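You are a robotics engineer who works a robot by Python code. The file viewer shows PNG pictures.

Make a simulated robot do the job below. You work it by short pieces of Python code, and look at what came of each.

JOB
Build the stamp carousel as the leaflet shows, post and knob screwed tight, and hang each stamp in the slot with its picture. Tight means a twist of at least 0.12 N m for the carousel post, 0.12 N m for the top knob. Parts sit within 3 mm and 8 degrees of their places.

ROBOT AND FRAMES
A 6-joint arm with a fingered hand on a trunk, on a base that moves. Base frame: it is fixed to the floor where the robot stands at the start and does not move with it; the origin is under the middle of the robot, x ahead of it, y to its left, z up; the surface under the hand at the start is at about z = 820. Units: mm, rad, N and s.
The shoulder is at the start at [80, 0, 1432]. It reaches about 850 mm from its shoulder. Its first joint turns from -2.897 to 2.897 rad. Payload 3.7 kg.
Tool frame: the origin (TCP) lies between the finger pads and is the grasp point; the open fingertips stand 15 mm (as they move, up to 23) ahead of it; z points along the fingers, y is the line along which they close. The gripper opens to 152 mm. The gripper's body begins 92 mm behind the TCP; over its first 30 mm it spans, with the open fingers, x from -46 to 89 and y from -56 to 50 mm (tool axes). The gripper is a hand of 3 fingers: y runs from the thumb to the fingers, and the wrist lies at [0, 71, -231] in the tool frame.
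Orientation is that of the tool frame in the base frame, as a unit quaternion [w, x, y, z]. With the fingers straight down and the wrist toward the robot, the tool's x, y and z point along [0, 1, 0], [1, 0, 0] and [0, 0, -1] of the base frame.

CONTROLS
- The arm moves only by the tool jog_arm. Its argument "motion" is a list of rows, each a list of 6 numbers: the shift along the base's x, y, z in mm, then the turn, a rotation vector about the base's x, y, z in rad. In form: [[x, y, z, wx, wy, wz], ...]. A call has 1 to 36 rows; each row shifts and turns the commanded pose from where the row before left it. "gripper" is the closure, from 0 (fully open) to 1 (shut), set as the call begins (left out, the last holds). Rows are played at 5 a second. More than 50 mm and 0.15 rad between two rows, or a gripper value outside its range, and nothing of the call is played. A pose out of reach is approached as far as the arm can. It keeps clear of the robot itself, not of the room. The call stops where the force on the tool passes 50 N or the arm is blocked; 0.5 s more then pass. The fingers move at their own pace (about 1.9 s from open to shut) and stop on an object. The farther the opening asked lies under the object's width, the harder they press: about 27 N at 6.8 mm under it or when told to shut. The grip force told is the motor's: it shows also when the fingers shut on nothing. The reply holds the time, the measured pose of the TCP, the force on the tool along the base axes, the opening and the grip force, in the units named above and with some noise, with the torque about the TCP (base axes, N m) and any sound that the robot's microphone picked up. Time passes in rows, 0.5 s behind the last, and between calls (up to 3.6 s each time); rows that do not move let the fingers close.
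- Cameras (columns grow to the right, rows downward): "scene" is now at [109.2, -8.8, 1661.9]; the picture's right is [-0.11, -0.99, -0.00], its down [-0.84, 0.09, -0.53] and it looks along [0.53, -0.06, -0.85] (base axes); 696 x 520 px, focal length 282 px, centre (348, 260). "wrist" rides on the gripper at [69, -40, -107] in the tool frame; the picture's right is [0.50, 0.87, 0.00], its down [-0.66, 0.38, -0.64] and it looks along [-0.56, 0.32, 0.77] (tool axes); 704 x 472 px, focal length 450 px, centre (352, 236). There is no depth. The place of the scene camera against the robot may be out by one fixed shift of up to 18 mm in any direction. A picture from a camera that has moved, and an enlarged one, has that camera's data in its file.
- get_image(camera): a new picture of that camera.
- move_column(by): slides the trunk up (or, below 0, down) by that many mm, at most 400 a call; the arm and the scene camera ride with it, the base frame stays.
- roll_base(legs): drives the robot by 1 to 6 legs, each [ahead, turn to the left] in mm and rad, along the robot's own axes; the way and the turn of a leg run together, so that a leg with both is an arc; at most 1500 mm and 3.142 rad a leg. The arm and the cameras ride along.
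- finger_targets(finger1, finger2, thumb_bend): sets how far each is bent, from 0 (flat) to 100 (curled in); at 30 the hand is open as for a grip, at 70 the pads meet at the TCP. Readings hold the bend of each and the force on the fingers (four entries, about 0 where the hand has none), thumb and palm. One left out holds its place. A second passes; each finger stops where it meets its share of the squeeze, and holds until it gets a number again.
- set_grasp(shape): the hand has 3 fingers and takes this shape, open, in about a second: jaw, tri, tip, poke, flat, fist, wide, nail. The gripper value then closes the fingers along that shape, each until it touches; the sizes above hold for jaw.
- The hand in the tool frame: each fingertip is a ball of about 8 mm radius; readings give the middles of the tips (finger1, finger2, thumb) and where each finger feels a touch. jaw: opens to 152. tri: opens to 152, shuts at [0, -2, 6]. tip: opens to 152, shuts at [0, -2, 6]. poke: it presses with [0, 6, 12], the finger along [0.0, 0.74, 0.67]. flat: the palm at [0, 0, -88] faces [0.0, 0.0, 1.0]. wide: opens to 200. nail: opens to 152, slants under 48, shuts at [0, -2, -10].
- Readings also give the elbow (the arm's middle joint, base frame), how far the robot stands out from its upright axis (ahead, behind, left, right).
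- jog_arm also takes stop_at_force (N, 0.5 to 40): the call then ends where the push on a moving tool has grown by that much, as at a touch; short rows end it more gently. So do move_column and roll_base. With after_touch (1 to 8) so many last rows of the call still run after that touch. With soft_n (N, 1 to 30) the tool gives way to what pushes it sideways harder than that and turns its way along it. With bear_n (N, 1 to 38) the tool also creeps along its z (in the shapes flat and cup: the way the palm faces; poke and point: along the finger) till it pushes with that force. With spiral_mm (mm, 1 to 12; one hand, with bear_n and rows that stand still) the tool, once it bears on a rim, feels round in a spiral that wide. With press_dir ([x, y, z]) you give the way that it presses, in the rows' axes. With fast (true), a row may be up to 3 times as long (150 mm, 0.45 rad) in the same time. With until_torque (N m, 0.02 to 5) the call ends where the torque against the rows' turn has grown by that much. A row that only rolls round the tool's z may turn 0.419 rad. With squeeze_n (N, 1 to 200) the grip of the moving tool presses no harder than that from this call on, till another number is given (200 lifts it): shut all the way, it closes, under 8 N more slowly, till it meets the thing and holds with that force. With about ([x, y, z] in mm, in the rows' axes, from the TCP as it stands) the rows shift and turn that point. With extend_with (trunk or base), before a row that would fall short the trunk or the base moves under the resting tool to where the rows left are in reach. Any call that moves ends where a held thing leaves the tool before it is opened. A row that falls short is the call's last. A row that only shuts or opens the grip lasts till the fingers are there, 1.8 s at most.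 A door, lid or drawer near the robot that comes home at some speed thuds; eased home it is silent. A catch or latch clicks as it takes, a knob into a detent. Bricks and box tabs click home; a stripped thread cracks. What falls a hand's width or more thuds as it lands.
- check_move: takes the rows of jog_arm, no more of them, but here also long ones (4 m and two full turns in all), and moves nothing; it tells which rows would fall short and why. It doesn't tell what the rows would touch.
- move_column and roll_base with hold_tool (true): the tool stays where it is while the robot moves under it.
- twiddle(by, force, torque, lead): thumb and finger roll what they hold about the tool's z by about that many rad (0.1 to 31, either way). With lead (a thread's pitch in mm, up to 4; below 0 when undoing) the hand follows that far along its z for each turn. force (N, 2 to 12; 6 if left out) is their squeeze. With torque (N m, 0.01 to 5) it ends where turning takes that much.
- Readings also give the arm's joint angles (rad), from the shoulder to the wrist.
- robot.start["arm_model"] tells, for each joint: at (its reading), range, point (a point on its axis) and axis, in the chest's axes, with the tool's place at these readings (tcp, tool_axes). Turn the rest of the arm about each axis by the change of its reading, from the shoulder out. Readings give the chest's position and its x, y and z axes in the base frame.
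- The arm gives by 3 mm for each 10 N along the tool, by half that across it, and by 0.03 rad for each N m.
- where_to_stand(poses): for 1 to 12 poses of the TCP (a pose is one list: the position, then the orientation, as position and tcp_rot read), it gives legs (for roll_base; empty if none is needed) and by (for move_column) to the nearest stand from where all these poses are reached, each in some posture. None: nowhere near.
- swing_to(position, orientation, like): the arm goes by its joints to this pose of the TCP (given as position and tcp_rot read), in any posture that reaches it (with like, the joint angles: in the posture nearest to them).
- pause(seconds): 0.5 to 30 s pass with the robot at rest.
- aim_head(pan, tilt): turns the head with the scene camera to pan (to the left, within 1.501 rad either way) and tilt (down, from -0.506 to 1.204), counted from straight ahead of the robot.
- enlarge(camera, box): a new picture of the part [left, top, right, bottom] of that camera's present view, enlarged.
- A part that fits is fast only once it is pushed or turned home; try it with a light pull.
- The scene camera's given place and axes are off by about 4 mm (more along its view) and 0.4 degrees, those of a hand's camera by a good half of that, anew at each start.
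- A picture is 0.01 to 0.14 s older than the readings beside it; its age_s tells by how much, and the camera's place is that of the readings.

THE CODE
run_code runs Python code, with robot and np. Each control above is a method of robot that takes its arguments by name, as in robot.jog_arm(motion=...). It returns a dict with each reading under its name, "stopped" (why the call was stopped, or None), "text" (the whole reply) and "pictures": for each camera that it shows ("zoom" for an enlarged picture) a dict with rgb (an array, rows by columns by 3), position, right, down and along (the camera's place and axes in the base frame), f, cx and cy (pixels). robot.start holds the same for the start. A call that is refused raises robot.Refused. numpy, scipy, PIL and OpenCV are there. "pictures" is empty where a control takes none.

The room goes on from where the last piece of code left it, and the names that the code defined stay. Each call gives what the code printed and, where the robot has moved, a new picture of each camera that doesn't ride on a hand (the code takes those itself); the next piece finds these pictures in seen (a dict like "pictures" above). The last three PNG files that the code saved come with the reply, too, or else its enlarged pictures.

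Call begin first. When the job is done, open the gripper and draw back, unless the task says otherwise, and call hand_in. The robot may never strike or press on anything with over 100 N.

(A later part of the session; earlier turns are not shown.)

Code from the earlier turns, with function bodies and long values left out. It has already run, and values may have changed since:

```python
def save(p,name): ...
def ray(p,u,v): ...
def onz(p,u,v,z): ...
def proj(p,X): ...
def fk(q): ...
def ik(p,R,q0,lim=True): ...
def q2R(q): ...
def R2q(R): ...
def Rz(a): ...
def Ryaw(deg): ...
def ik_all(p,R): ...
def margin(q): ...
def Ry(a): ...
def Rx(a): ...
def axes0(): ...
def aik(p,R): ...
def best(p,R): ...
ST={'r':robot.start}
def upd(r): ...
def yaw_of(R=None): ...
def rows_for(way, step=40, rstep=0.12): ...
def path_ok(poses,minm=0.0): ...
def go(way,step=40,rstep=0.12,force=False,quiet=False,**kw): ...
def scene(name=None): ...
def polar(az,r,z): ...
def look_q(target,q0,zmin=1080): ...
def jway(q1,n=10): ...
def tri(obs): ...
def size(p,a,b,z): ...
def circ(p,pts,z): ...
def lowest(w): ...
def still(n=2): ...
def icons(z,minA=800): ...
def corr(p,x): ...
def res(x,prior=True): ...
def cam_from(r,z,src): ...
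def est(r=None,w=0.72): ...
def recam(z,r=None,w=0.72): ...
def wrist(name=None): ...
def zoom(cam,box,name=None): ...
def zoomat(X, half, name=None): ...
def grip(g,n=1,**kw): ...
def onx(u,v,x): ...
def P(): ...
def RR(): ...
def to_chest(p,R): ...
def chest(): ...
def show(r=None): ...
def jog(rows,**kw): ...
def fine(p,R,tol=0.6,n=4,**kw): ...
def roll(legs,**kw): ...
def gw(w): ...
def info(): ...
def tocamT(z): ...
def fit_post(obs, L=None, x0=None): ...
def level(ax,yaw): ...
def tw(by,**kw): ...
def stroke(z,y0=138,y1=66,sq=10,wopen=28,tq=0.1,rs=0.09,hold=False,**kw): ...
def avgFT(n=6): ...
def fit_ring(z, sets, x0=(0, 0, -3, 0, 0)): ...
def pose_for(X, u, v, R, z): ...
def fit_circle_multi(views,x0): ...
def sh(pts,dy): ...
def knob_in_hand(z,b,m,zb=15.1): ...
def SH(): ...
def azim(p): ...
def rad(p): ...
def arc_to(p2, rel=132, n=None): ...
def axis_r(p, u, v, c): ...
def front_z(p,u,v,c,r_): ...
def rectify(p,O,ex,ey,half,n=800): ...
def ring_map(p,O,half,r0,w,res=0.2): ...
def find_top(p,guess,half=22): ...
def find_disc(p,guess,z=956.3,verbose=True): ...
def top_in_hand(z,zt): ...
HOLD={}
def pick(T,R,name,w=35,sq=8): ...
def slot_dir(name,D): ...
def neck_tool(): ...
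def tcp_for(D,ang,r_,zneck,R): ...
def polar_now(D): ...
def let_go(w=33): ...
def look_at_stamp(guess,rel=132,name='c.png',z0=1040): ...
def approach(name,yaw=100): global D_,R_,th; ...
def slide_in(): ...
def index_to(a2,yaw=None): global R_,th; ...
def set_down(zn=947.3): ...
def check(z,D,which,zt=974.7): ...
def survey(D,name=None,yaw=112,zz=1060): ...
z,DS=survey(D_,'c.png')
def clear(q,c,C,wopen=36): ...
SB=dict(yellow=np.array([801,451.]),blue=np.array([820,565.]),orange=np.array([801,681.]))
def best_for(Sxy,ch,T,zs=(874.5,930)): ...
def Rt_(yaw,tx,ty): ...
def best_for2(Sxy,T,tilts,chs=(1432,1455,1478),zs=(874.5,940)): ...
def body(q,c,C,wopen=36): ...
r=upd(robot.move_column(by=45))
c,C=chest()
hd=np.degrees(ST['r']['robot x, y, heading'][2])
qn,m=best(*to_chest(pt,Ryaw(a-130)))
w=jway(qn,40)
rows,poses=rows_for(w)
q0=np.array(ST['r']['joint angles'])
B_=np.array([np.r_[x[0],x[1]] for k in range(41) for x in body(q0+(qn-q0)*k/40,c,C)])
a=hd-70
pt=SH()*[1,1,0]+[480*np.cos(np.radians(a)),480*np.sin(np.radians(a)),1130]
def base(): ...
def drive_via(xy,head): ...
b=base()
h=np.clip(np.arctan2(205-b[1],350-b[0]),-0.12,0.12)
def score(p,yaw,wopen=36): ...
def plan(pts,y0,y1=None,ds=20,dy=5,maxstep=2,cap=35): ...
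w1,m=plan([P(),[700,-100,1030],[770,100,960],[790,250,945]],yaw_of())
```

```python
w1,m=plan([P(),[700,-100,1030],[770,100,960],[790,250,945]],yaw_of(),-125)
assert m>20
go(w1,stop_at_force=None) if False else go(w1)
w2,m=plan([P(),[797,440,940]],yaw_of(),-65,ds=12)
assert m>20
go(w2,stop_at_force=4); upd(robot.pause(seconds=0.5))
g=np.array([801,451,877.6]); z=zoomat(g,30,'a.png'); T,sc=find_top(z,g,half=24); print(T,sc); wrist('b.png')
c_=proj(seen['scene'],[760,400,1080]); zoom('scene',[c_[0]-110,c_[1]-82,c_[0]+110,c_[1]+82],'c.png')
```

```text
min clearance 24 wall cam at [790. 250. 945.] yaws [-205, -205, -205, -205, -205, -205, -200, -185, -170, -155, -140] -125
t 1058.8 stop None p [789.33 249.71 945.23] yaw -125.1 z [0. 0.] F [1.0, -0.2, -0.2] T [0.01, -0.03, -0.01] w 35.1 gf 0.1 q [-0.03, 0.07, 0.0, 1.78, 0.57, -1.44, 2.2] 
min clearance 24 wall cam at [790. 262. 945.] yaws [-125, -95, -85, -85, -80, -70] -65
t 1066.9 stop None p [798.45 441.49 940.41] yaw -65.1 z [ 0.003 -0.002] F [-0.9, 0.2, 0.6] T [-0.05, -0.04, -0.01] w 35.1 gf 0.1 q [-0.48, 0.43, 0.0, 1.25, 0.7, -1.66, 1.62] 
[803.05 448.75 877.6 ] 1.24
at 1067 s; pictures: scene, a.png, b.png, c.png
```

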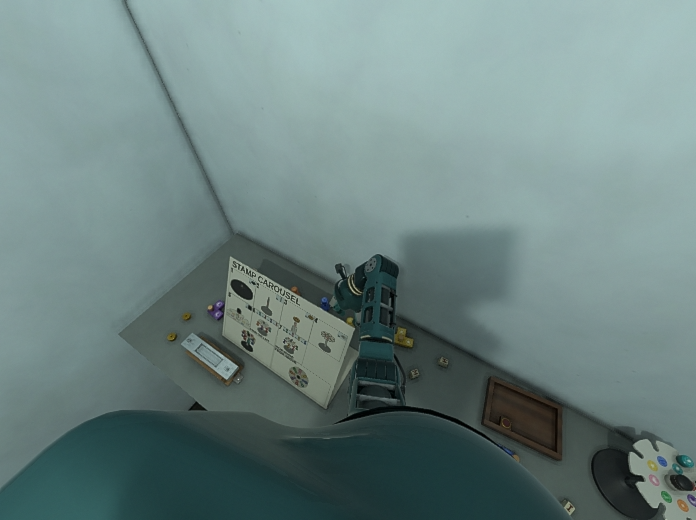

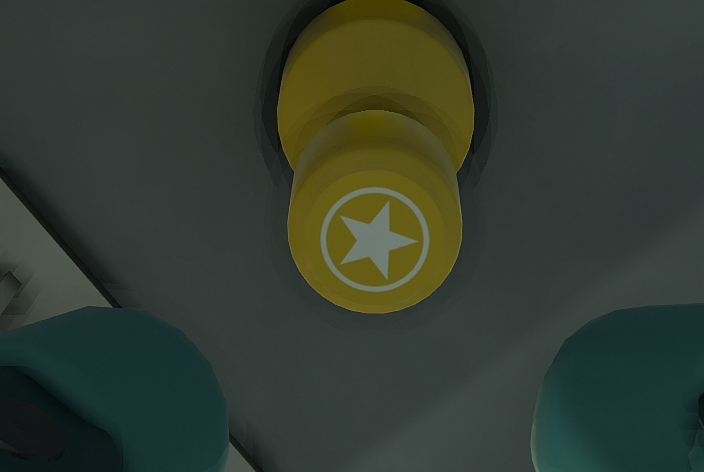

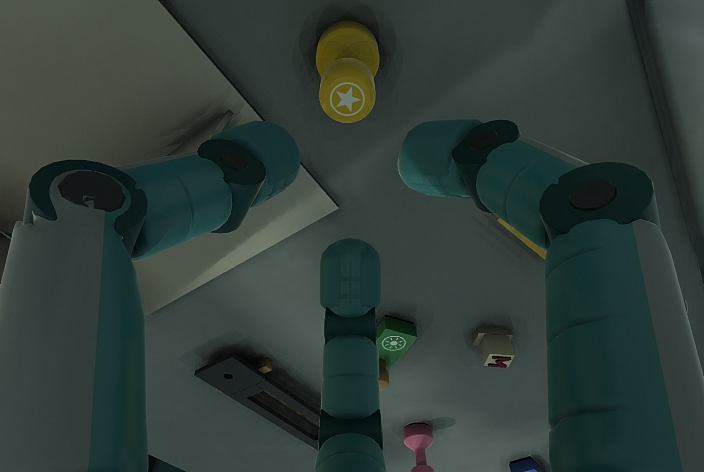

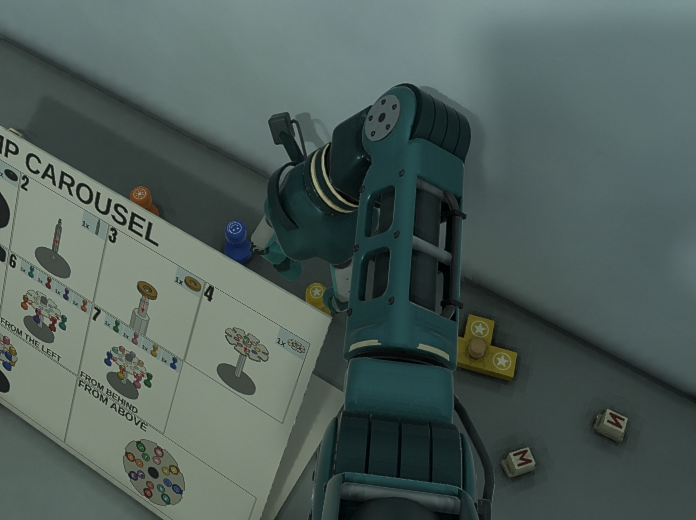

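```python
pw=wrist(); print('wall',[onz(pw,u,v,820).round() for u,v in ((628,10),(645,5),(690,250),(668,130))])
print(score([T[0],T[1],874.5],-54),score([T[0],T[1],900],-54))
go((np.array([T[0],T[1],925]),Ryaw(-54)),step=10,quiet=True)
assert pick(T,Ryaw(-54),'yellow')
go((P()*[1,1,0]+[0,0,950],Ryaw(-60)),step=15,quiet=True)
w3,m=plan([P(),[785,250,955],[770,90,955]],yaw_of(),-150,ds=10,maxstep=1)
assert m>15
go(w3); upd(robot.pause(seconds=0.5)); wrist('b.png')
```

```text
wall [array([921., 389., 820.]), array([928., 386., 820.]), array([918., 207., 820.]), array([924., 312., 820.])]
(np.float64(21.504772158507123), 'fore') (np.float64(25.316565722202427), 'wall fore')
t 1077.7 stop None p [803.25 450.39 874.88] yaw -54.0 z [-0.     0.004] F [-0.04, -0.14, 0.1] T [0.01, -0.03, 0.02] w 19.2 gf 5.4 q [-0.49, 0.58, 0.0, 0.73, 0.69, -1.49, 1.25] 
before lift (array([ 0.75 ,  0.75 , -2.723]), 1.04)
t 1079.6 stop None p [803.22 450.27 908.37] yaw -54.0 z [0.    0.003] F [0.17, -0.3, -0.04] T [-0.03, 0.0, 0.02] w 19.2 gf 5.7 q [-0.49, 0.52, 0.0, 0.96, 0.69, -1.63, 1.36] 
{'mean force': [0.17, -0.3, -0.04], 'bend': [65.0, 66.0, 65.0], 'finger forces': [4.8, 5.0, 0.1, 0.1, 4.8, 0.0], 'fingertips': [[15.9, 9.5, 6.0], [-14.9, 8.5, 5.6], [-0.3, -17.5, 6.2]], 'touch': [[10.5, 6.3, 5.4], [-9.1, 5.5, 6.1], [-0.4, -11.8, 6.1]]}
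lifted [ 0.75   0.75  -2.723] 1.0
min clearance 35 wall cam at [794. 349. 952.] yaws [-60, -75, -80, -80, -85, -90, -90, -95, -105, -115, -130, -145, -150] -150
t 1088.9 stop None p [769.71  91.45 955.58] yaw -150.1 z [-0.001 -0.   ] F [-0.3, -0.6, -0.5] T [-0.01, 0.01, 0.03] w 19.2 gf 5.3 q [0.42, 0.06, 0.0, 1.83, 0.57, -1.48, 2.22]
at 1089 s; pictures: scene, a.png, b.png
```

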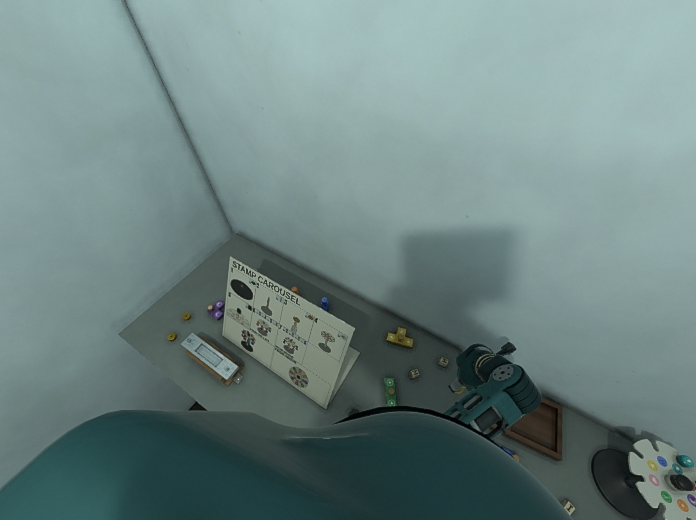

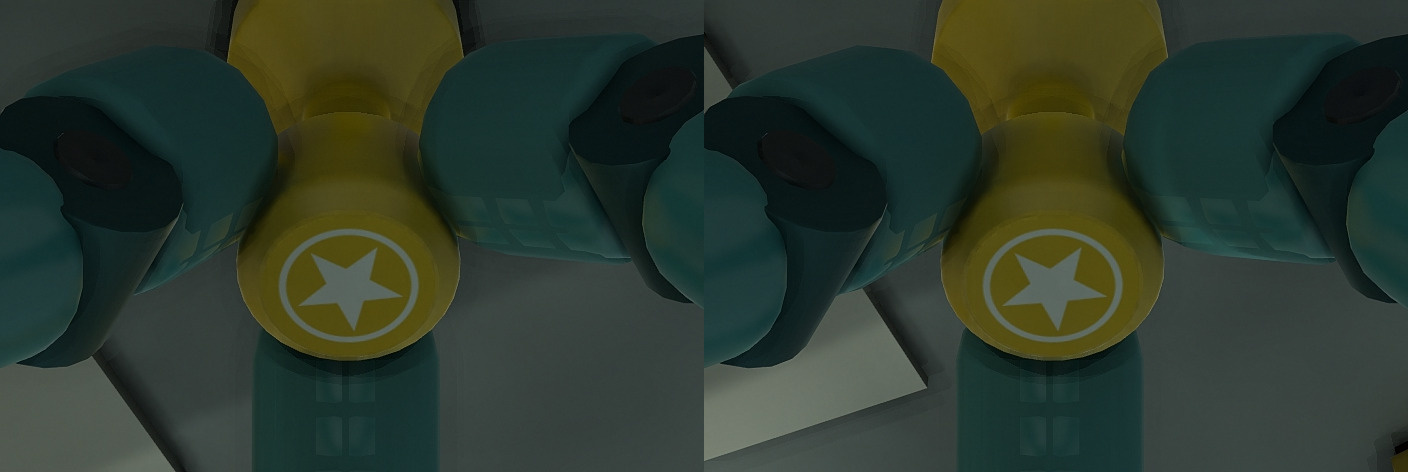

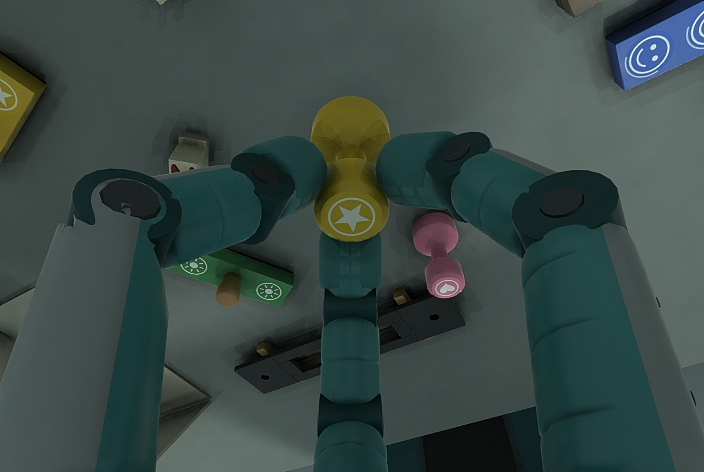

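```python
STG={}
def put(xy,yaw,name):
    R=Ryaw(yaw); z0=877.6+HOLD['zt']
    go((np.array([*xy,950]),R),step=20,quiet=True); go((np.array([*xy,z0+7]),R),step=10,stop_at_force=3,quiet=True)
    if ST['r']['stopped']: return False
    fine([*xy,z0+5],R,tol=1.0,n=1)
    r=jog([[0,0,-1]]*9,stop_at_force=1.5); upd(robot.pause(seconds=0.5)); show(); print('planned z',z0)
    if P()[2]>z0+2: return False
    grip(1.0,2,squeeze_n=4); grip(gw(36),5)
    go((P()+[0,0,25],RR()),step=6,stop_at_force=2.5,quiet=True); go((P()*[1,1,0]+[0,0,945],RR()),step=20,quiet=True); upd(robot.pause(seconds=0.5))
    g=np.array([*xy,877.6]); z=zoomat(g,35,'a.png'); STG[name],sc=find_top(z,g); print(name,STG[name],sc); return True
print(score([805,50,875],-155))
assert put([805,50],-155,'yellow')
for ch in (1475,1455,1445,1435,1425):
    print(ch,best_for2(SH()[:2]+[0,0],np.array([822,563.]),[(0,0)],chs=(ch,)))
```

```text
(np.float64(24.12296911916428), 'wall cam')
t 1096.9 stop None p [806.39  50.19 873.98] yaw -154.9 z [ 0.009 -0.001] F [-0.29, 0.15, 1.25] T [-0.02, 0.0, 0.02] w 18.9 gf 5.8 q [0.46, 0.2, 0.0, 1.34, 0.62, -1.16, 2.04] 
planned z 874.8768360193154
yellow [805.95  49.55 877.6 ] 1.16
1475 (-3, 1475, -100, 0, 0, 'wall cam')
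1455 (3, 1455, -90, 0, 0, 'wall cam')
1445 (11, 1445, -80, 0, 0, 'wall cam')
1435 (10, 1435, -80, 0, 0, 'elbow')
1425 (15, 1425, -70, 0, 0, 'elbow')
at 1103 s; pictures: scene, a.png
```

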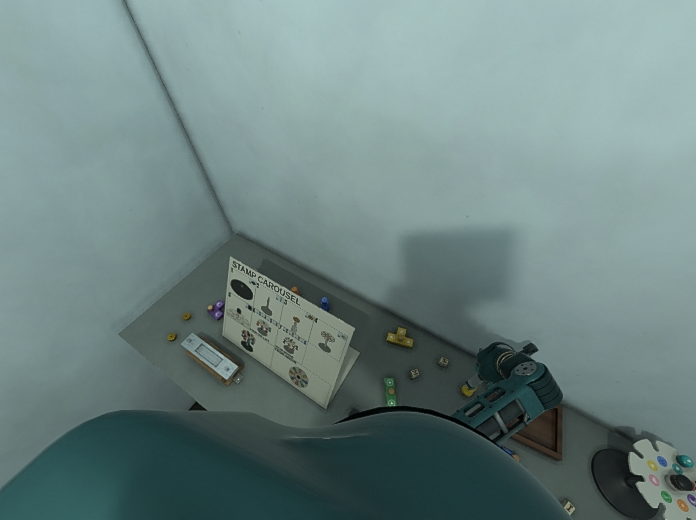

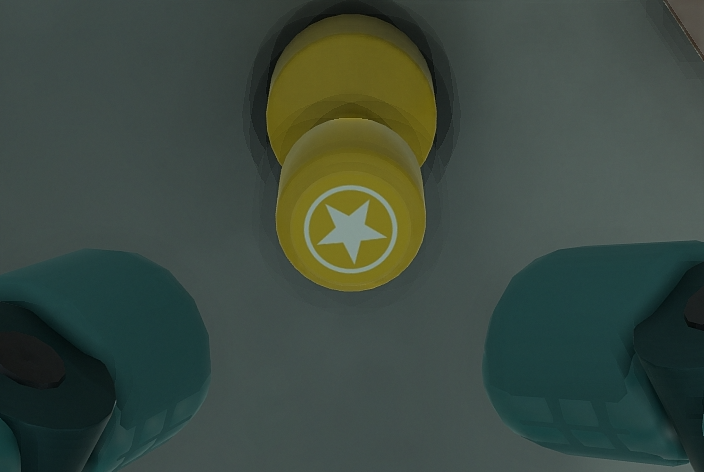

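```python
SB['blue']=np.array([822,563.]); SB['orange']=np.array([803,679.])
for Sy in (275,290,305):
    print(Sy,[best_for2((430,Sy),SB[n],[(0,0)],chs=(1425,1440,1455,1476)) for n in ('blue','orange')])
go((np.array([780,40,1030]),Ryaw(-160)),quiet=True)
hd=np.degrees(base()[2]); a=hd-80; pt=SH()*[1,1,0]+[410*np.cos(np.radians(a)),410*np.sin(np.radians(a)),1040]
go(arc_to(pt,rel=-135))
roll([[-150,0]])
drive_via([255,293],0.0)
b=base(); h=np.clip(np.arctan2(293-b[1],350-b[0]),-0.12,0.12)
if abs(h-b[2])>0.04: roll([[0,h-b[2]]])
roll([[350-base()[0],0]]); show(); print(SH())
for n in ('blue','orange'): print([best_for2(SH()[:2],SB[n],[(0,0)],chs=(ch,)) for ch in (1425,1440,1455,1476)])
```

```text
275 [(22, 1476, -70, 0, 0, 'wall cam'), (8, 1455, -100, 0, 0, 'fore')]
290 [(16, 1476, -70, 0, 0, 'fore'), (14, 1425, -70, 0, 0, 'fore')]
305 [(13, 1476, -60, 0, 0, 'wall fore'), (18, 1440, -70, 0, 0, 'fore')]
t 1107.2 stop None p [ 475.24 -208.02 1039.2 ] yaw 141.8 z [0.006 0.   ] F [-0.3, -1.5, -0.6] T [0.02, -0.01, -0.02] w 34.2 gf 0.1 q [1.54, 0.28, 0.0, 1.87, 0.55, -1.66, 2.4] 
base [191.4, 216.9, -0.057] None [268.0, 268.0, 304.0, 515.0]
base [195.4, 214.1, 0.891] None [268.0, 268.0, 304.0, 515.0]
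base [259.0, 292.9, 0.892] None [268.0, 268.0, 304.0, 515.0]
base [256.2, 289.3, -0.006] None [268.0, 268.0, 304.0, 515.0]
base [256.2, 288.5, 0.043] None [268.0, 268.0, 304.0, 515.0]
base [349.0, 295.3, 0.039] None [268.0, 268.0, 304.0, 515.0]
t 1118.3 stop None p [ 517.63 -102.85 1038.01] yaw 147.5 z [0.003 0.002] F [-0.2, 0.5, 0.1] T [0.01, 0.0, -0.01] w 34.2 gf 0.1 q [1.53, 0.27, 0.0, 1.87, 0.55, -1.66, 2.4] 
[ 428.945  298.259 1475.1  ]
[(-16, 1425, -50, 0, 0, 'elbow'), (-2, 1440, -50, 0, 0, 'elbow'), (2, 1455, -50, 0, 0, 'wall fore'), (14, 1476, -70, 0, 0, 'fore')]
[(7, 1425, -70, 0, 0, 'fore'), (6, 1440, -80, 0, 0, 'fore'), (6, 1455, -90, 0, 0, 'fore'), (11, 1476, -100, 0, 0, 'fore')]
at 1118 s; pictures: scene
```

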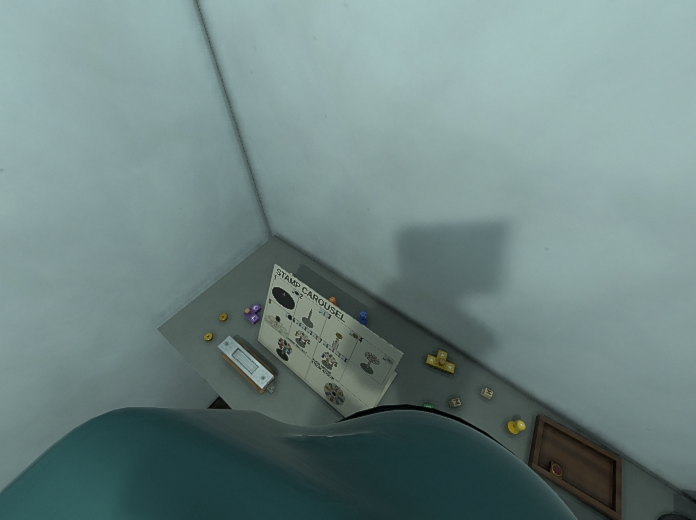

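```python
for z in (875,900,940):
    print('blue',z,[(y,round(score([822,563,z],y)[0])) for y in range(-78,-50,3)])
c,C=chest()
for dch in (0,-15,-30,-45):
    o=[]
    for y in range(-104,-60,4):
        q,mg=best(C.T@(np.array([803,679,875.])-c-[0,0,dch]),C.T@Ryaw(y))
        o.append((y,None if mg<0.05 else (round(clear(q,c+[0,0,dch],C)[0]),round(q[3],2))))
    print('orange',dch,[x for x in o if x[1]])
w1,m=plan([P(),[700,30,990],[785,200,960],[800,400,955],[818,555,945]],yaw_of(),-70,ds=15)
```

```text
blue 875 [(-78, 4), (-75, 7), (-72, 10), (-69, 14), (-66, 18), (-63, 16), (-60, 13), (-57, 9), (-54, -100), (-51, -100)]
blue 900 [(-78, 11), (-75, 13), (-72, 14), (-69, 16), (-66, 17), (-63, 16), (-60, 13), (-57, 9), (-54, 6), (-51, 3)]
blue 940 [(-78, 13), (-75, 16), (-72, 19), (-69, 23), (-66, 19), (-63, 16), (-60, 13), (-57, 9), (-54, 6), (-51, 3)]
orange 0 [(-104, (6, np.float64(0.52))), (-100, (10, np.float64(0.46))), (-96, (17, np.float64(0.35)))]
orange -15 [(-104, (-4, np.float64(0.69))), (-100, (-1, np.float64(0.65))), (-96, (3, np.float64(0.6))), (-92, (7, np.float64(0.55))), (-88, (13, np.float64(0.47))), (-84, (22, np.float64(0.34)))]
orange -30 [(-104, (-12, np.float64(0.8))), (-100, (-10, np.float64(0.77))), (-96, (-7, np.float64(0.74))), (-92, (-3, np.float64(0.7))), (-88, (0, np.float64(0.65))), (-84, (5, np.float64(0.59))), (-80, (11, np.float64(0.52))), (-76, (19, np.float64(0.41)))]
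orange -45 [(-104, (-20, np.float64(0.9))), (-100, (-17, np.float64(0.87))), (-96, (-15, np.float64(0.84))), (-92, (-13, np.float64(0.81))), (-88, (-10, np.float64(0.77))), (-84, (-6, np.float64(0.73))), (-80, (-2, np.float64(0.68))), (-76, (3, np.float64(0.61))), (-72, (9, np.float64(0.54))), (-68, (18, np.float64(0.43)))]
min clearance 20 elbow at [815. 527. 947.] yaws [-210, -210, -210, -200, -185, -170, -155, -140, -125, -110, -100, -95, -85, -80, -75, -75, -75, -80, -70] -70
at 1118 s; pictures: none, as the robot has not moved
```

```python
go(w1); upd(robot.pause(seconds=0.5))
g=np.array([822,563,877.6]); z=zoomat(g,30,'a.png'); T,sc=find_top(z,g,half=24); print(T,sc)
print([(y,round(score([T[0],T[1],875],y)[0])) for y in range(-72,-58,2)])
s_=scene(); c_=proj(s_,[740,470,1080]); LZ=zoom('scene',[c_[0]-110,c_[1]-82,c_[0]+110,c_[1]+82],'c.png')
```

```text
t 1130.5 stop None p [819.47 553.78 942.7 ] yaw -70.0 z [ 0.001 -0.   ] F [0.1, -0.1, -0.1] T [0.0, -0.06, 0.03] w 34.2 gf 0.0 q [-0.39, 0.49, 0.0, 1.15, 0.7, -1.57, 1.68] 
[820.85 561.35 877.6 ] 1.09
[(-72, 8), (-70, 11), (-68, 13), (-66, 15), (-64, 17), (-62, 16), (-60, 14)]
at 1131 s; pictures: scene, a.png, c.png
```

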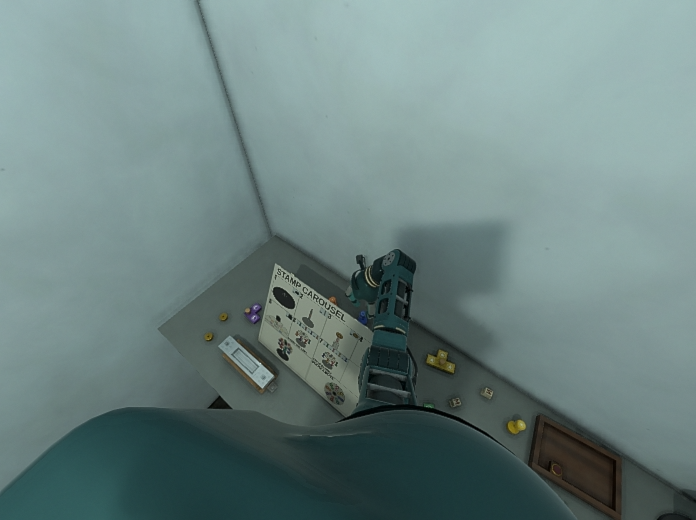

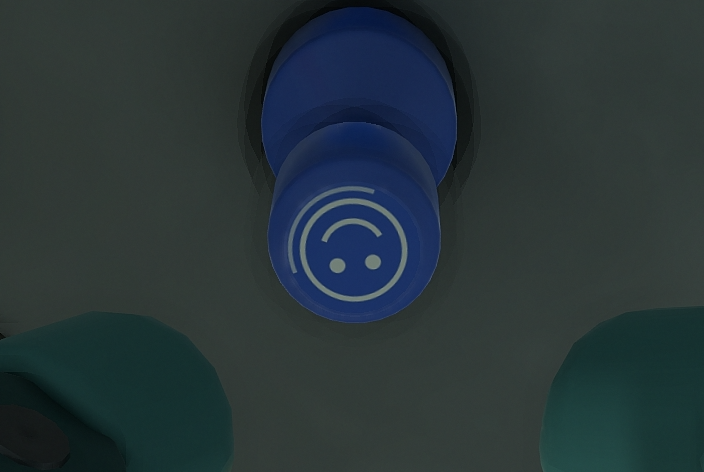

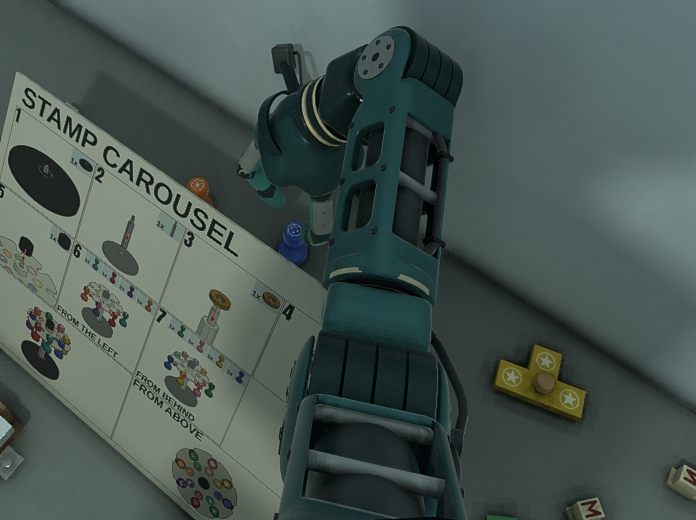

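```python
go((np.array([T[0],T[1],925]),Ryaw(-65)),step=10,quiet=True)
assert pick(T,Ryaw(-65),'blue')
LZ2=zoom('scene',[c_[0]-110,c_[1]-82,c_[0]+110,c_[1]+82],'c.png')
go((P()*[1,1,0]+[0,0,950],Ryaw(-68)),step=15,quiet=True)
w3,m=plan([P(),[800,400,960],[785,250,960],[765,115,955]],yaw_of(),-160,ds=12,maxstep=1)
assert m>14
go(w3); upd(robot.pause(seconds=0.5)); wrist('b.png')
assert put([762,112],-160,'blue')
```

```text
t 1141.3 stop None p [820.44 561.58 873.57] yaw -65.1 z [0.001 0.   ] F [0.15, -0.15, 0.4] T [-0.02, -0.05, 0.03] w 18.9 gf 5.3 q [-0.4, 0.62, 0.0, 0.64, 0.72, -1.33, 1.37] 
before lift (array([ 1.75 ,  0.85 , -4.032]), 1.0)
t 1143.2 stop None p [819.8  561.27 906.88] yaw -65.1 z [-0.005 -0.003] F [-0.19, -0.61, 0.38] T [-0.03, -0.02, 0.0] w 18.9 gf 5.7 q [-0.4, 0.56, 0.0, 0.89, 0.7, -1.48, 1.5] 
{'mean force': [-0.19, -0.61, 0.38], 'bend': [65.0, 65.0, 65.0], 'finger forces': [4.8, 5.0, 0.1, 0.0, 4.7, 0.1], 'fingertips': [[16.3, 8.9, 6.0], [-14.8, 8.4, 6.6], [0.1, -15.1, 5.7]], 'touch': [[10.3, 6.8, 6.9], [-8.2, 6.4, 6.1], [0.3, -9.6, 6.4]]}
lifted [ 1.85   0.95  -4.032] 0.92
min clearance 20 wall cam at [813. 503. 954.] yaws [-70, -70, -80, -80, -75, -75, -80, -85, -90, -100, -115, -130, -145, -160] -160
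t 1152.9 stop None p [762.95 116.52 955.12] yaw -160.4 z [-0.001  0.004] F [0.8, 0.3, -0.4] T [0.01, -0.01, -0.03] w 19.2 gf 5.5 q [0.7, 0.13, 0.0, 1.75, 0.58, -1.47, 2.21] 
t 1160.2 stop None p [763.67 111.33 874.12] yaw -159.8 z [ 0.001 -0.002] F [-0.34, 0.11, 0.6] T [0.01, -0.02, 0.02] w 18.9 gf 6.0 q [0.7, 0.13, 0.0, 1.43, 0.62, -1.22, 2.01] 
planned z 873.5679599168934
blue [762.25 109.45 877.6 ] 1.02
at 1166 s; pictures: scene, c.png, b.png, a.png
```

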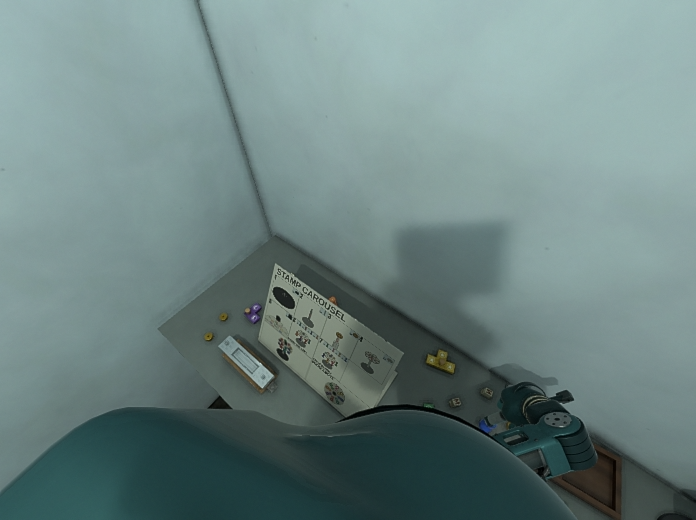

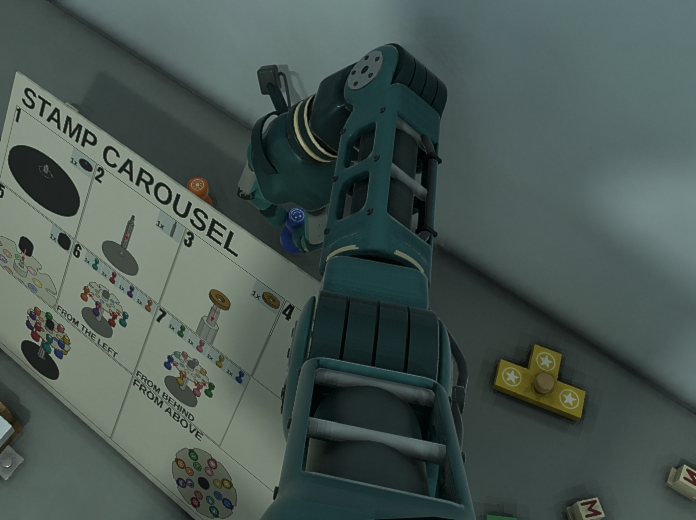

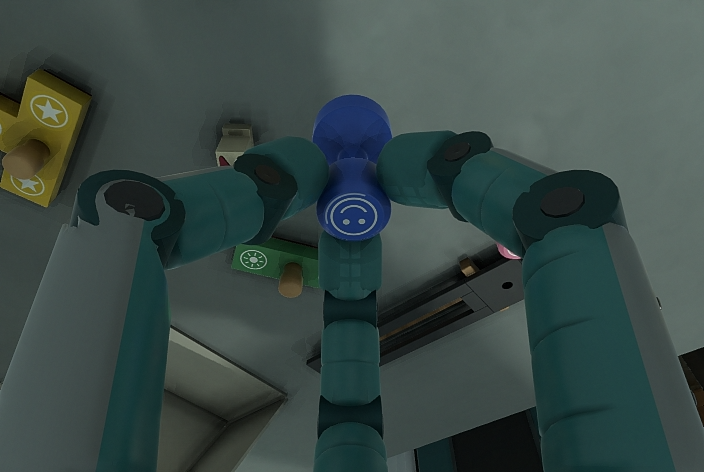

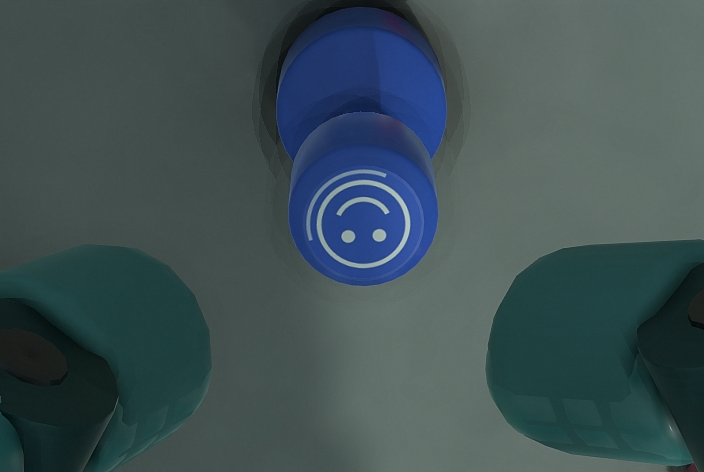

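```python
w1,m=plan([P(),[785,250,965],[800,400,965],[805,560,960],[800,672,945]],yaw_of(),None,ds=15)
assert m>15
go(w1); upd(robot.pause(seconds=0.5))
g=np.array([801,677,877.6]); z=zoomat(g,30,'a.png'); T,sc=find_top(z,g,half=24); print(T,sc)
c,C=chest()
def prof(T,dch,y,zs=(875,885,900,925,945)):
    o=[]
    for z_ in zs:
        q,mg=best(C.T@(np.array([T[0],T[1],z_])-c-[0,0,dch]),C.T@Ryaw(y))
        if mg<0.05: return None
        a=clear(q,c+[0,0,dch],C); o.append((round(min(a[0],a[2])),round(float(q[3]),2)))
    return o
for dch in (0,-10,-20,-30,-40):
    for y in range(-100,-62,3):
        o=prof(T,dch,y)
        if o and o[0][0]>12: print(dch,y,o)
```

```text
min clearance 26 wall cam at [803. 487. 962.] yaws [-160, -145, -130, -105, -95, -85, -80, -75, -80, -85, -80, -60, -65, -65] -65
t 1176.1 stop None p [803.28 671.62 944.91] yaw -65.2 z [ 0.001 -0.004] F [0.0, 0.1, -0.7] T [0.02, 0.04, -0.01] w 34.3 gf 0.1 q [-0.62, 0.73, 0.0, 0.7, 0.7, -1.33, 1.66] 
[802.85 676.45 877.6 ] 1.23
0 -97 [(13, 0.43), (14, 0.58), (17, 0.73), (17, 0.89), (17, 1.0)]
0 -94 [(18, 0.34), (17, 0.54), (19, 0.7), (19, 0.87), (19, 0.98)]
-10 -88 [(17, 0.41), (16, 0.57), (20, 0.71), (23, 0.88), (23, 0.98)]
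-20 -82 [(17, 0.44), (16, 0.58), (19, 0.72), (27, 0.88), (29, 0.98)]
-20 -79 [(25, 0.32), (20, 0.53), (22, 0.68), (28, 0.85), (31, 0.95)]
-30 -76 [(16, 0.45), (15, 0.59), (18, 0.72), (22, 0.87), (26, 0.97)]
-30 -73 [(25, 0.33), (20, 0.53), (21, 0.68), (24, 0.84), (28, 0.94)]
-40 -70 [(17, 0.45), (15, 0.58), (15, 0.71), (18, 0.86), (22, 0.96)]
-40 -67 [(28, 0.31), (21, 0.51), (18, 0.66), (20, 0.83), (24, 0.93)]
at 1177 s; pictures: scene, a.png
```

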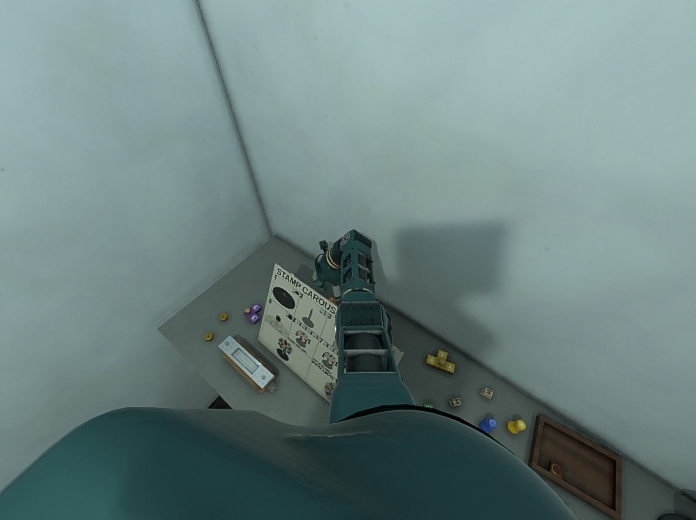

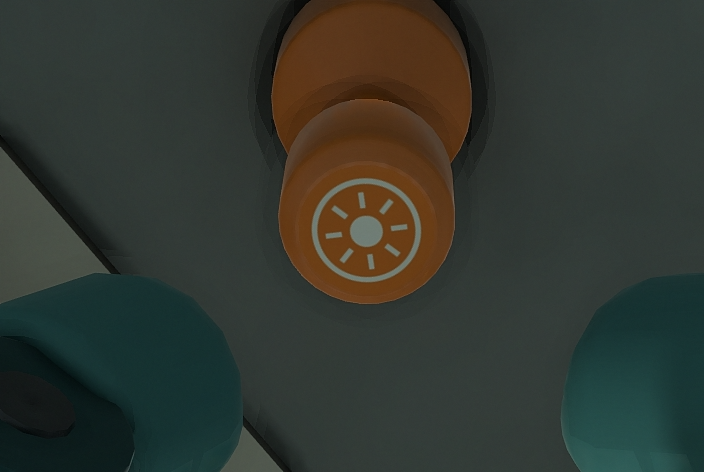

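```python
go((np.array([T[0],T[1],945]),Ryaw(-80.5)),rstep=0.06)
r=upd(robot.move_column(by=-20)); print(r['chest position'],r['stopped']); show()
c,C=chest(); print(prof(T,0,-80.5))
assert pick(T,Ryaw(-80.5),'orange')
go((P()*[1,1,0]+[0,0,945],Ryaw(-80)),step=15,quiet=True)
r=upd(robot.move_column(by=20)); print(r['chest position'],r['stopped']); show()
w3,m=plan([P(),[805,560,965],[800,400,965],[785,250,965],[740,160,975],[720,50,975]],yaw_of(),-175,ds=12,maxstep=1)
```

```text
t 1177.9 stop None p [802.33 676.66 943.99] yaw -80.5 z [-0.006 -0.001] F [0.5, -0.1, 0.8] T [-0.03, -0.01, 0.01] w 34.3 gf 0.1 q [-0.64, 0.65, 0.0, 0.86, 0.65, -1.21, 1.94] 
[349.9, 295.3, 1454.2] None
t 1178.9 stop None p [802.07 676.28 922.75] yaw -80.4 z [-0.005 -0.001] F [0.4, -0.9, -0.7] T [0.03, -0.02, 0.0] w 34.3 gf 0.0 q [-0.64, 0.65, 0.0, 0.85, 0.65, -1.21, 1.93] 
[(19, 0.42), (17, 0.57), (19, 0.71), (27, 0.87), (30, 0.97)]
t 1188.2 stop None p [801.59 675.57 874.18] yaw -80.5 z [-0.007 -0.003] F [0.34, -0.02, 0.08] T [-0.01, 0.0, 0.0] w 19.6 gf 8.0 q [-0.64, 0.78, 0.0, 0.39, 0.76, -0.95, 1.69] 
before lift (array([ 1.15 ,  1.15 , -3.421]), 1.14)
t 1190.1 stop None p [802.67 675.23 907.87] yaw -80.4 z [-0.007 -0.002] F [0.35, 0.01, -0.18] T [-0.02, -0.01, 0.01] w 19.6 gf 7.5 q [-0.63, 0.67, 0.0, 0.76, 0.67, -1.15, 1.88] 
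{'mean force': [0.35, 0.01, -0.18], 'bend': [65.0, 65.0, 65.0], 'finger forces': [6.8, 6.5, 0.0, 0.0, 6.6, 0.0], 'fingertips': [[15.1, 8.7, 5.1], [-14.8, 9.0, 5.8], [-0.5, -16.5, 4.8]], 'touch': [[9.2, 6.2, 4.3], [-8.7, 7.4, 6.4], [0.7, -10.0, 6.3]]}
lifted [ 1.15   1.15  -3.421] 1.13
[347.9, 296.0, 1475.7] None
t 1192.0 stop None p [801.85 675.82 964.83] yaw -80.1 z [ 0.005 -0.004] F [0.1, -0.2, -1.1] T [0.0, 0.0, 0.02] w 19.6 gf 7.5 q [-0.64, 0.63, 0.0, 0.98, 0.62, -1.28, 1.99] 
min clearance 28 fore at [802. 480. 965.] yaws [-80, -75, -70, -70, -80, -80, -80, -75, -75, -80, -85, -90, -95, -105, -120, -135, -150, -165, -175] -175
at 1192 s; pictures: scene, a.png
```

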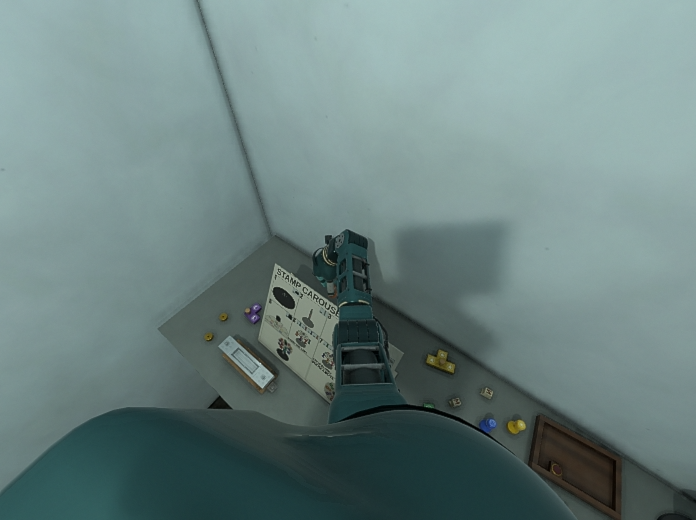

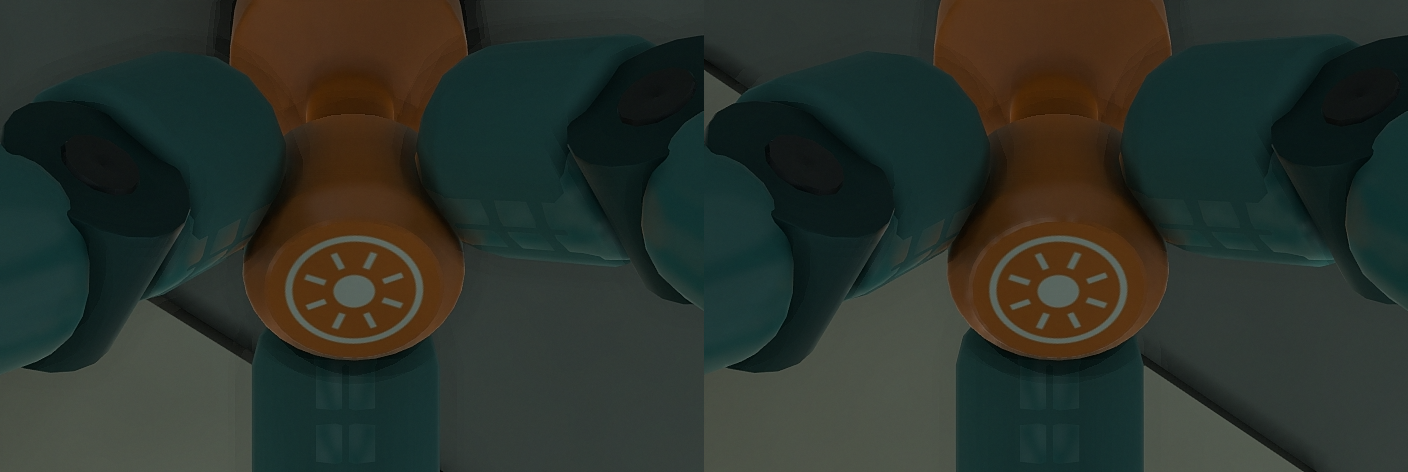

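```python
assert m>20
go(w3); upd(robot.pause(seconds=0.5)); wrist('b.png')
assert put([722,52],-175,'orange')
s_=scene(); zoom('scene',[c_[0]-110,c_[1]-82,c_[0]+110,c_[1]+82],'c.png')
```

```text
t 1204.1 stop None p [715.49  51.91 974.32] yaw -174.7 z [-0.001 -0.004] F [-0.3, -0.4, 0.0] T [0.02, 0.0, 0.01] w 19.7 gf 8.0 q [0.9, 0.12, 0.0, 1.83, 0.55, -1.51, 2.28] 
t 1212.1 stop None p [721.84  52.66 874.23] yaw -174.8 z [-0.     0.004] F [0.43, -0.16, 0.52] T [0.02, 0.01, -0.03] w 19.5 gf 7.7 q [0.89, 0.12, 0.0, 1.45, 0.6, -1.18, 2.08] 
planned z 874.1787172540595
orange [721.55  51.85 877.6 ] 1.07
at 1218 s; pictures: scene, b.png, a.png, c.png
```

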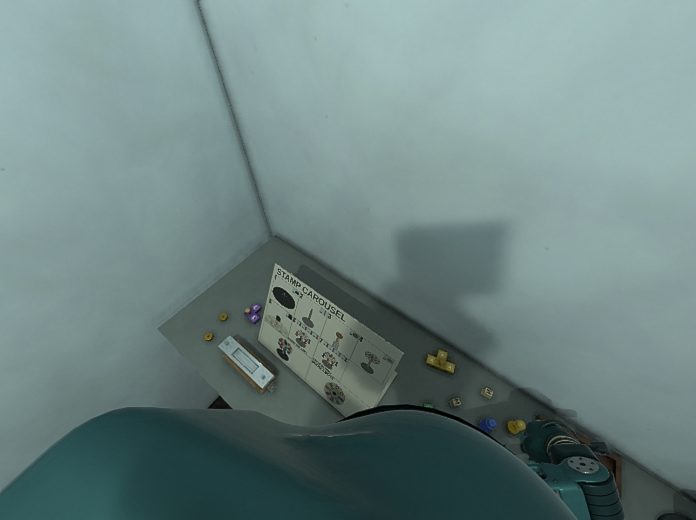

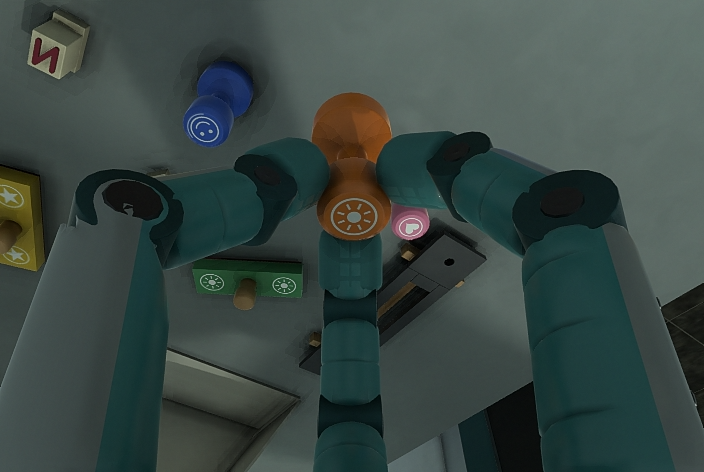

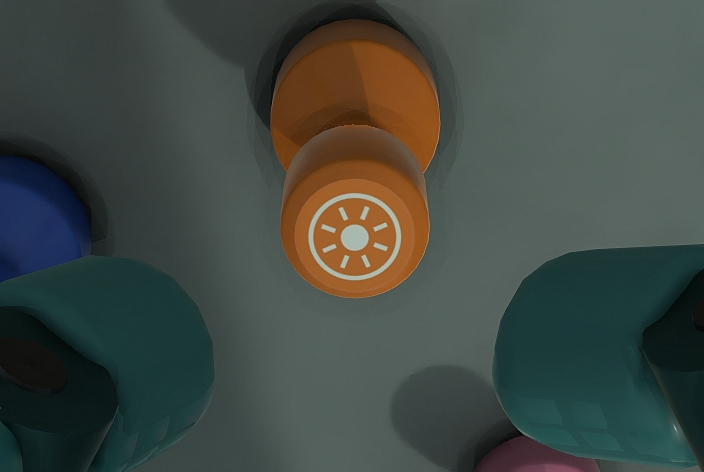

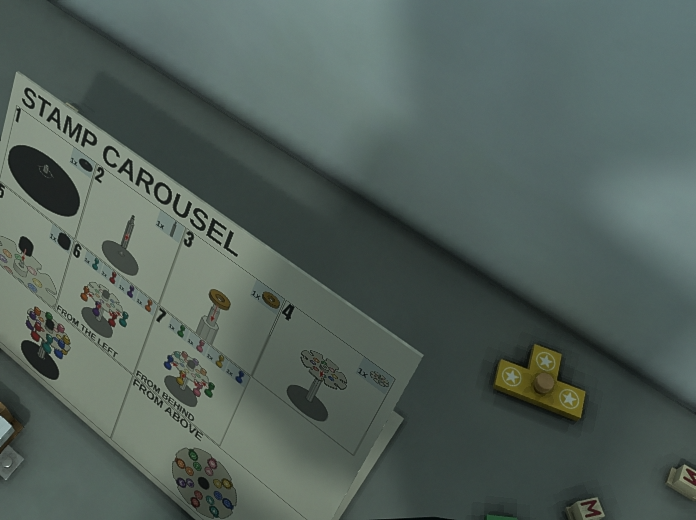

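```python
go((P()*[1,1,0]+[0,0,1040],RR()),quiet=True)
def relpt(da,r_,z):
    a=np.degrees(base()[2])+da; return SH()*[1,1,0]+[r_*np.cos(np.radians(a)),r_*np.sin(np.radians(a)),z],a
pt,a=relpt(-55,480,1140); go(arc_to(pt,rel=-132))
roll([[-260,0]])
pt,a=relpt(-20,480,1140); qn,m=best(*to_chest(pt,Ryaw(a+132))); print(qn,m)
c,C=chest(); q0=np.array(ST['r']['joint angles']); w=jway(qn,40)
cl=[clear(q0+(qn-q0)*k/40,c,C) for k in range(41)]; print(min(x[0] for x in cl),min(x[2] for x in cl))
assert min(x[0] for x in cl)>40 and min(x[2] for x in cl)>40
go(w,rstep=0.148)
pt,a=relpt(-5,480,1140); go(arc_to(pt,rel=132))
drive_via([90,-58],-0.475)
show(); upd(robot.aim_head(pan=0,tilt=1.0))
```

```text
t 1220.7 stop None p [ 718.73  -83.94 1138.69] yaw 175.0 z [-0.003 -0.001] F [-0.6, 0.6, 0.9] T [0.04, 0.0, -0.01] w 36.3 gf 0.1 q [1.08, 0.6, 0.0, 1.73, 0.57, -1.84, 2.48] 
base [93.2, 284.9, 0.043] None [424.0, 268.0, 304.0, 493.0]
[ 0.227  0.607  0.     1.732 -0.577 -1.841 -2.485] 0.16623548027083035
204.39313650436665 165.82607605492058
t 1231.9 stop None p [ 632.24  143.86 1140.91] yaw 114.3 z [ 0.004 -0.001] F [-0.5, -0.2, -1.0] T [0.01, -0.04, 0.0] w 36.3 gf 0.1 q [0.22, 0.61, 0.0, 1.73, -0.58, -1.84, -2.48] 
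t 1233.3 stop None p [ 651.52  268.47 1140.13] yaw 129.8 z [-0.004 -0.005] F [-0.1, 0.7, 0.3] T [0.0, -0.04, -0.01] w 36.3 gf 0.0 q [-0.04, 0.61, 0.0, 1.73, -0.58, -1.84, -2.49] 
base [94.7, 286.2, -1.571] None [610.0, 268.0, 304.0, 304.0]
base [94.7, -61.7, -1.567] None [612.0, 268.0, 304.0, 304.0]
base [89.9, -61.5, -0.493] None [610.0, 268.0, 304.0, 304.0]
t 1243.5 stop None p [ 561.67 -360.34 1138.13] yaw 99.0 z [-0.007 -0.001] F [0.2, -1.0, -0.1] T [-0.02, 0.02, 0.02] w 36.3 gf 0.1 q [-0.04, 0.6, 0.0, 1.73, -0.58, -1.84, -2.49]
at 1245 s; pictures: scene
```

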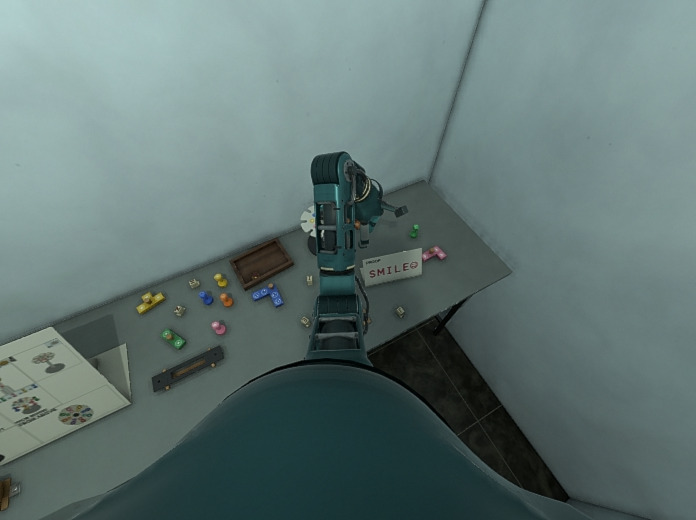

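```python
roll([[215,0]]); r=upd(robot.move_column(by=-45)); print(r['chest position'],SH()); show()
z,DS=survey(DS,'b.png'); check(z,DS,['teal','red','purple'])
grip(gw(40),1)
T,R,sc=look_at_stamp(STG['orange'])
assert sc>0.5
pick(T,R,'orange')
```

```text
base [281.5, -160.7, -0.486] None [616.0, 268.0, 304.0, 304.0]
[283.5, -161.7, 1431.4] [ 352.162 -198.209 1431.4  ]
t 1247.6 stop None p [ 755.59 -457.97 1093.66] yaw 99.3 z [-0.006 -0.   ] F [0.1, -0.5, -0.6] T [-0.01, 0.01, 0.0] w 36.3 gf 0.1 q [-0.04, 0.6, 0.0, 1.73, -0.58, -1.84, -2.48] 
disc [ 795.72 -343.63] blue at 24.3 rms 0.45 [('teal', 1.3), ('red', 1.18), ('orange', 1.14), ('green', 1.09), ('blue', 0.97), ('purple', 0.89), ('yellow', 0.7), ('pink', 0.48)]
teal score 1.28 radial 59.2 side -2.5 slot dir 339
red score 1.22 radial 60.6 side -0.4 slot dir 294
purple score 1.01 radial 61.3 side 1.4 slot dir 249
top [720.6  55.2 877.6] 1.12 yaw 166 r 446
t 1272.8 stop None p [720.54  55.52 874.18] yaw 166.1 z [0.002 0.005] F [0.11, -0.04, 0.0] T [-0.01, -0.02, -0.01] w 20.6 gf 8.0 q [-1.22, 0.32, 0.0, 1.34, -0.59, -1.27, -2.09] 
before lift (array([-0.45 ,  0.05 , -3.422]), 1.16)
t 1274.7 stop None p [721.03  55.71 907.54] yaw 166.1 z [0.002 0.005] F [0.29, -0.21, -0.17] T [-0.02, 0.01, 0.0] w 20.7 gf 8.3 q [-1.22, 0.32, 0.0, 1.46, -0.57, -1.37, -2.16] 
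{'mean force': [0.29, -0.21, -0.17], 'bend': [66.0, 66.0, 64.0], 'finger forces': [6.3, 7.4, 0.1, 0.1, 7.2, 0.0], 'fingertips': [[14.4, 7.8, 4.9], [-15.0, 7.9, 5.7], [0.1, -17.6, 6.0]], 'touch': [[8.9, 4.7, 6.2], [-10.2, 4.6, 5.3], [-1.4, -12.2, 5.1]]}
lifted [-0.45   0.05  -3.422] 1.15
at 1275 s; pictures: scene, b.png, c.png, a.png
```

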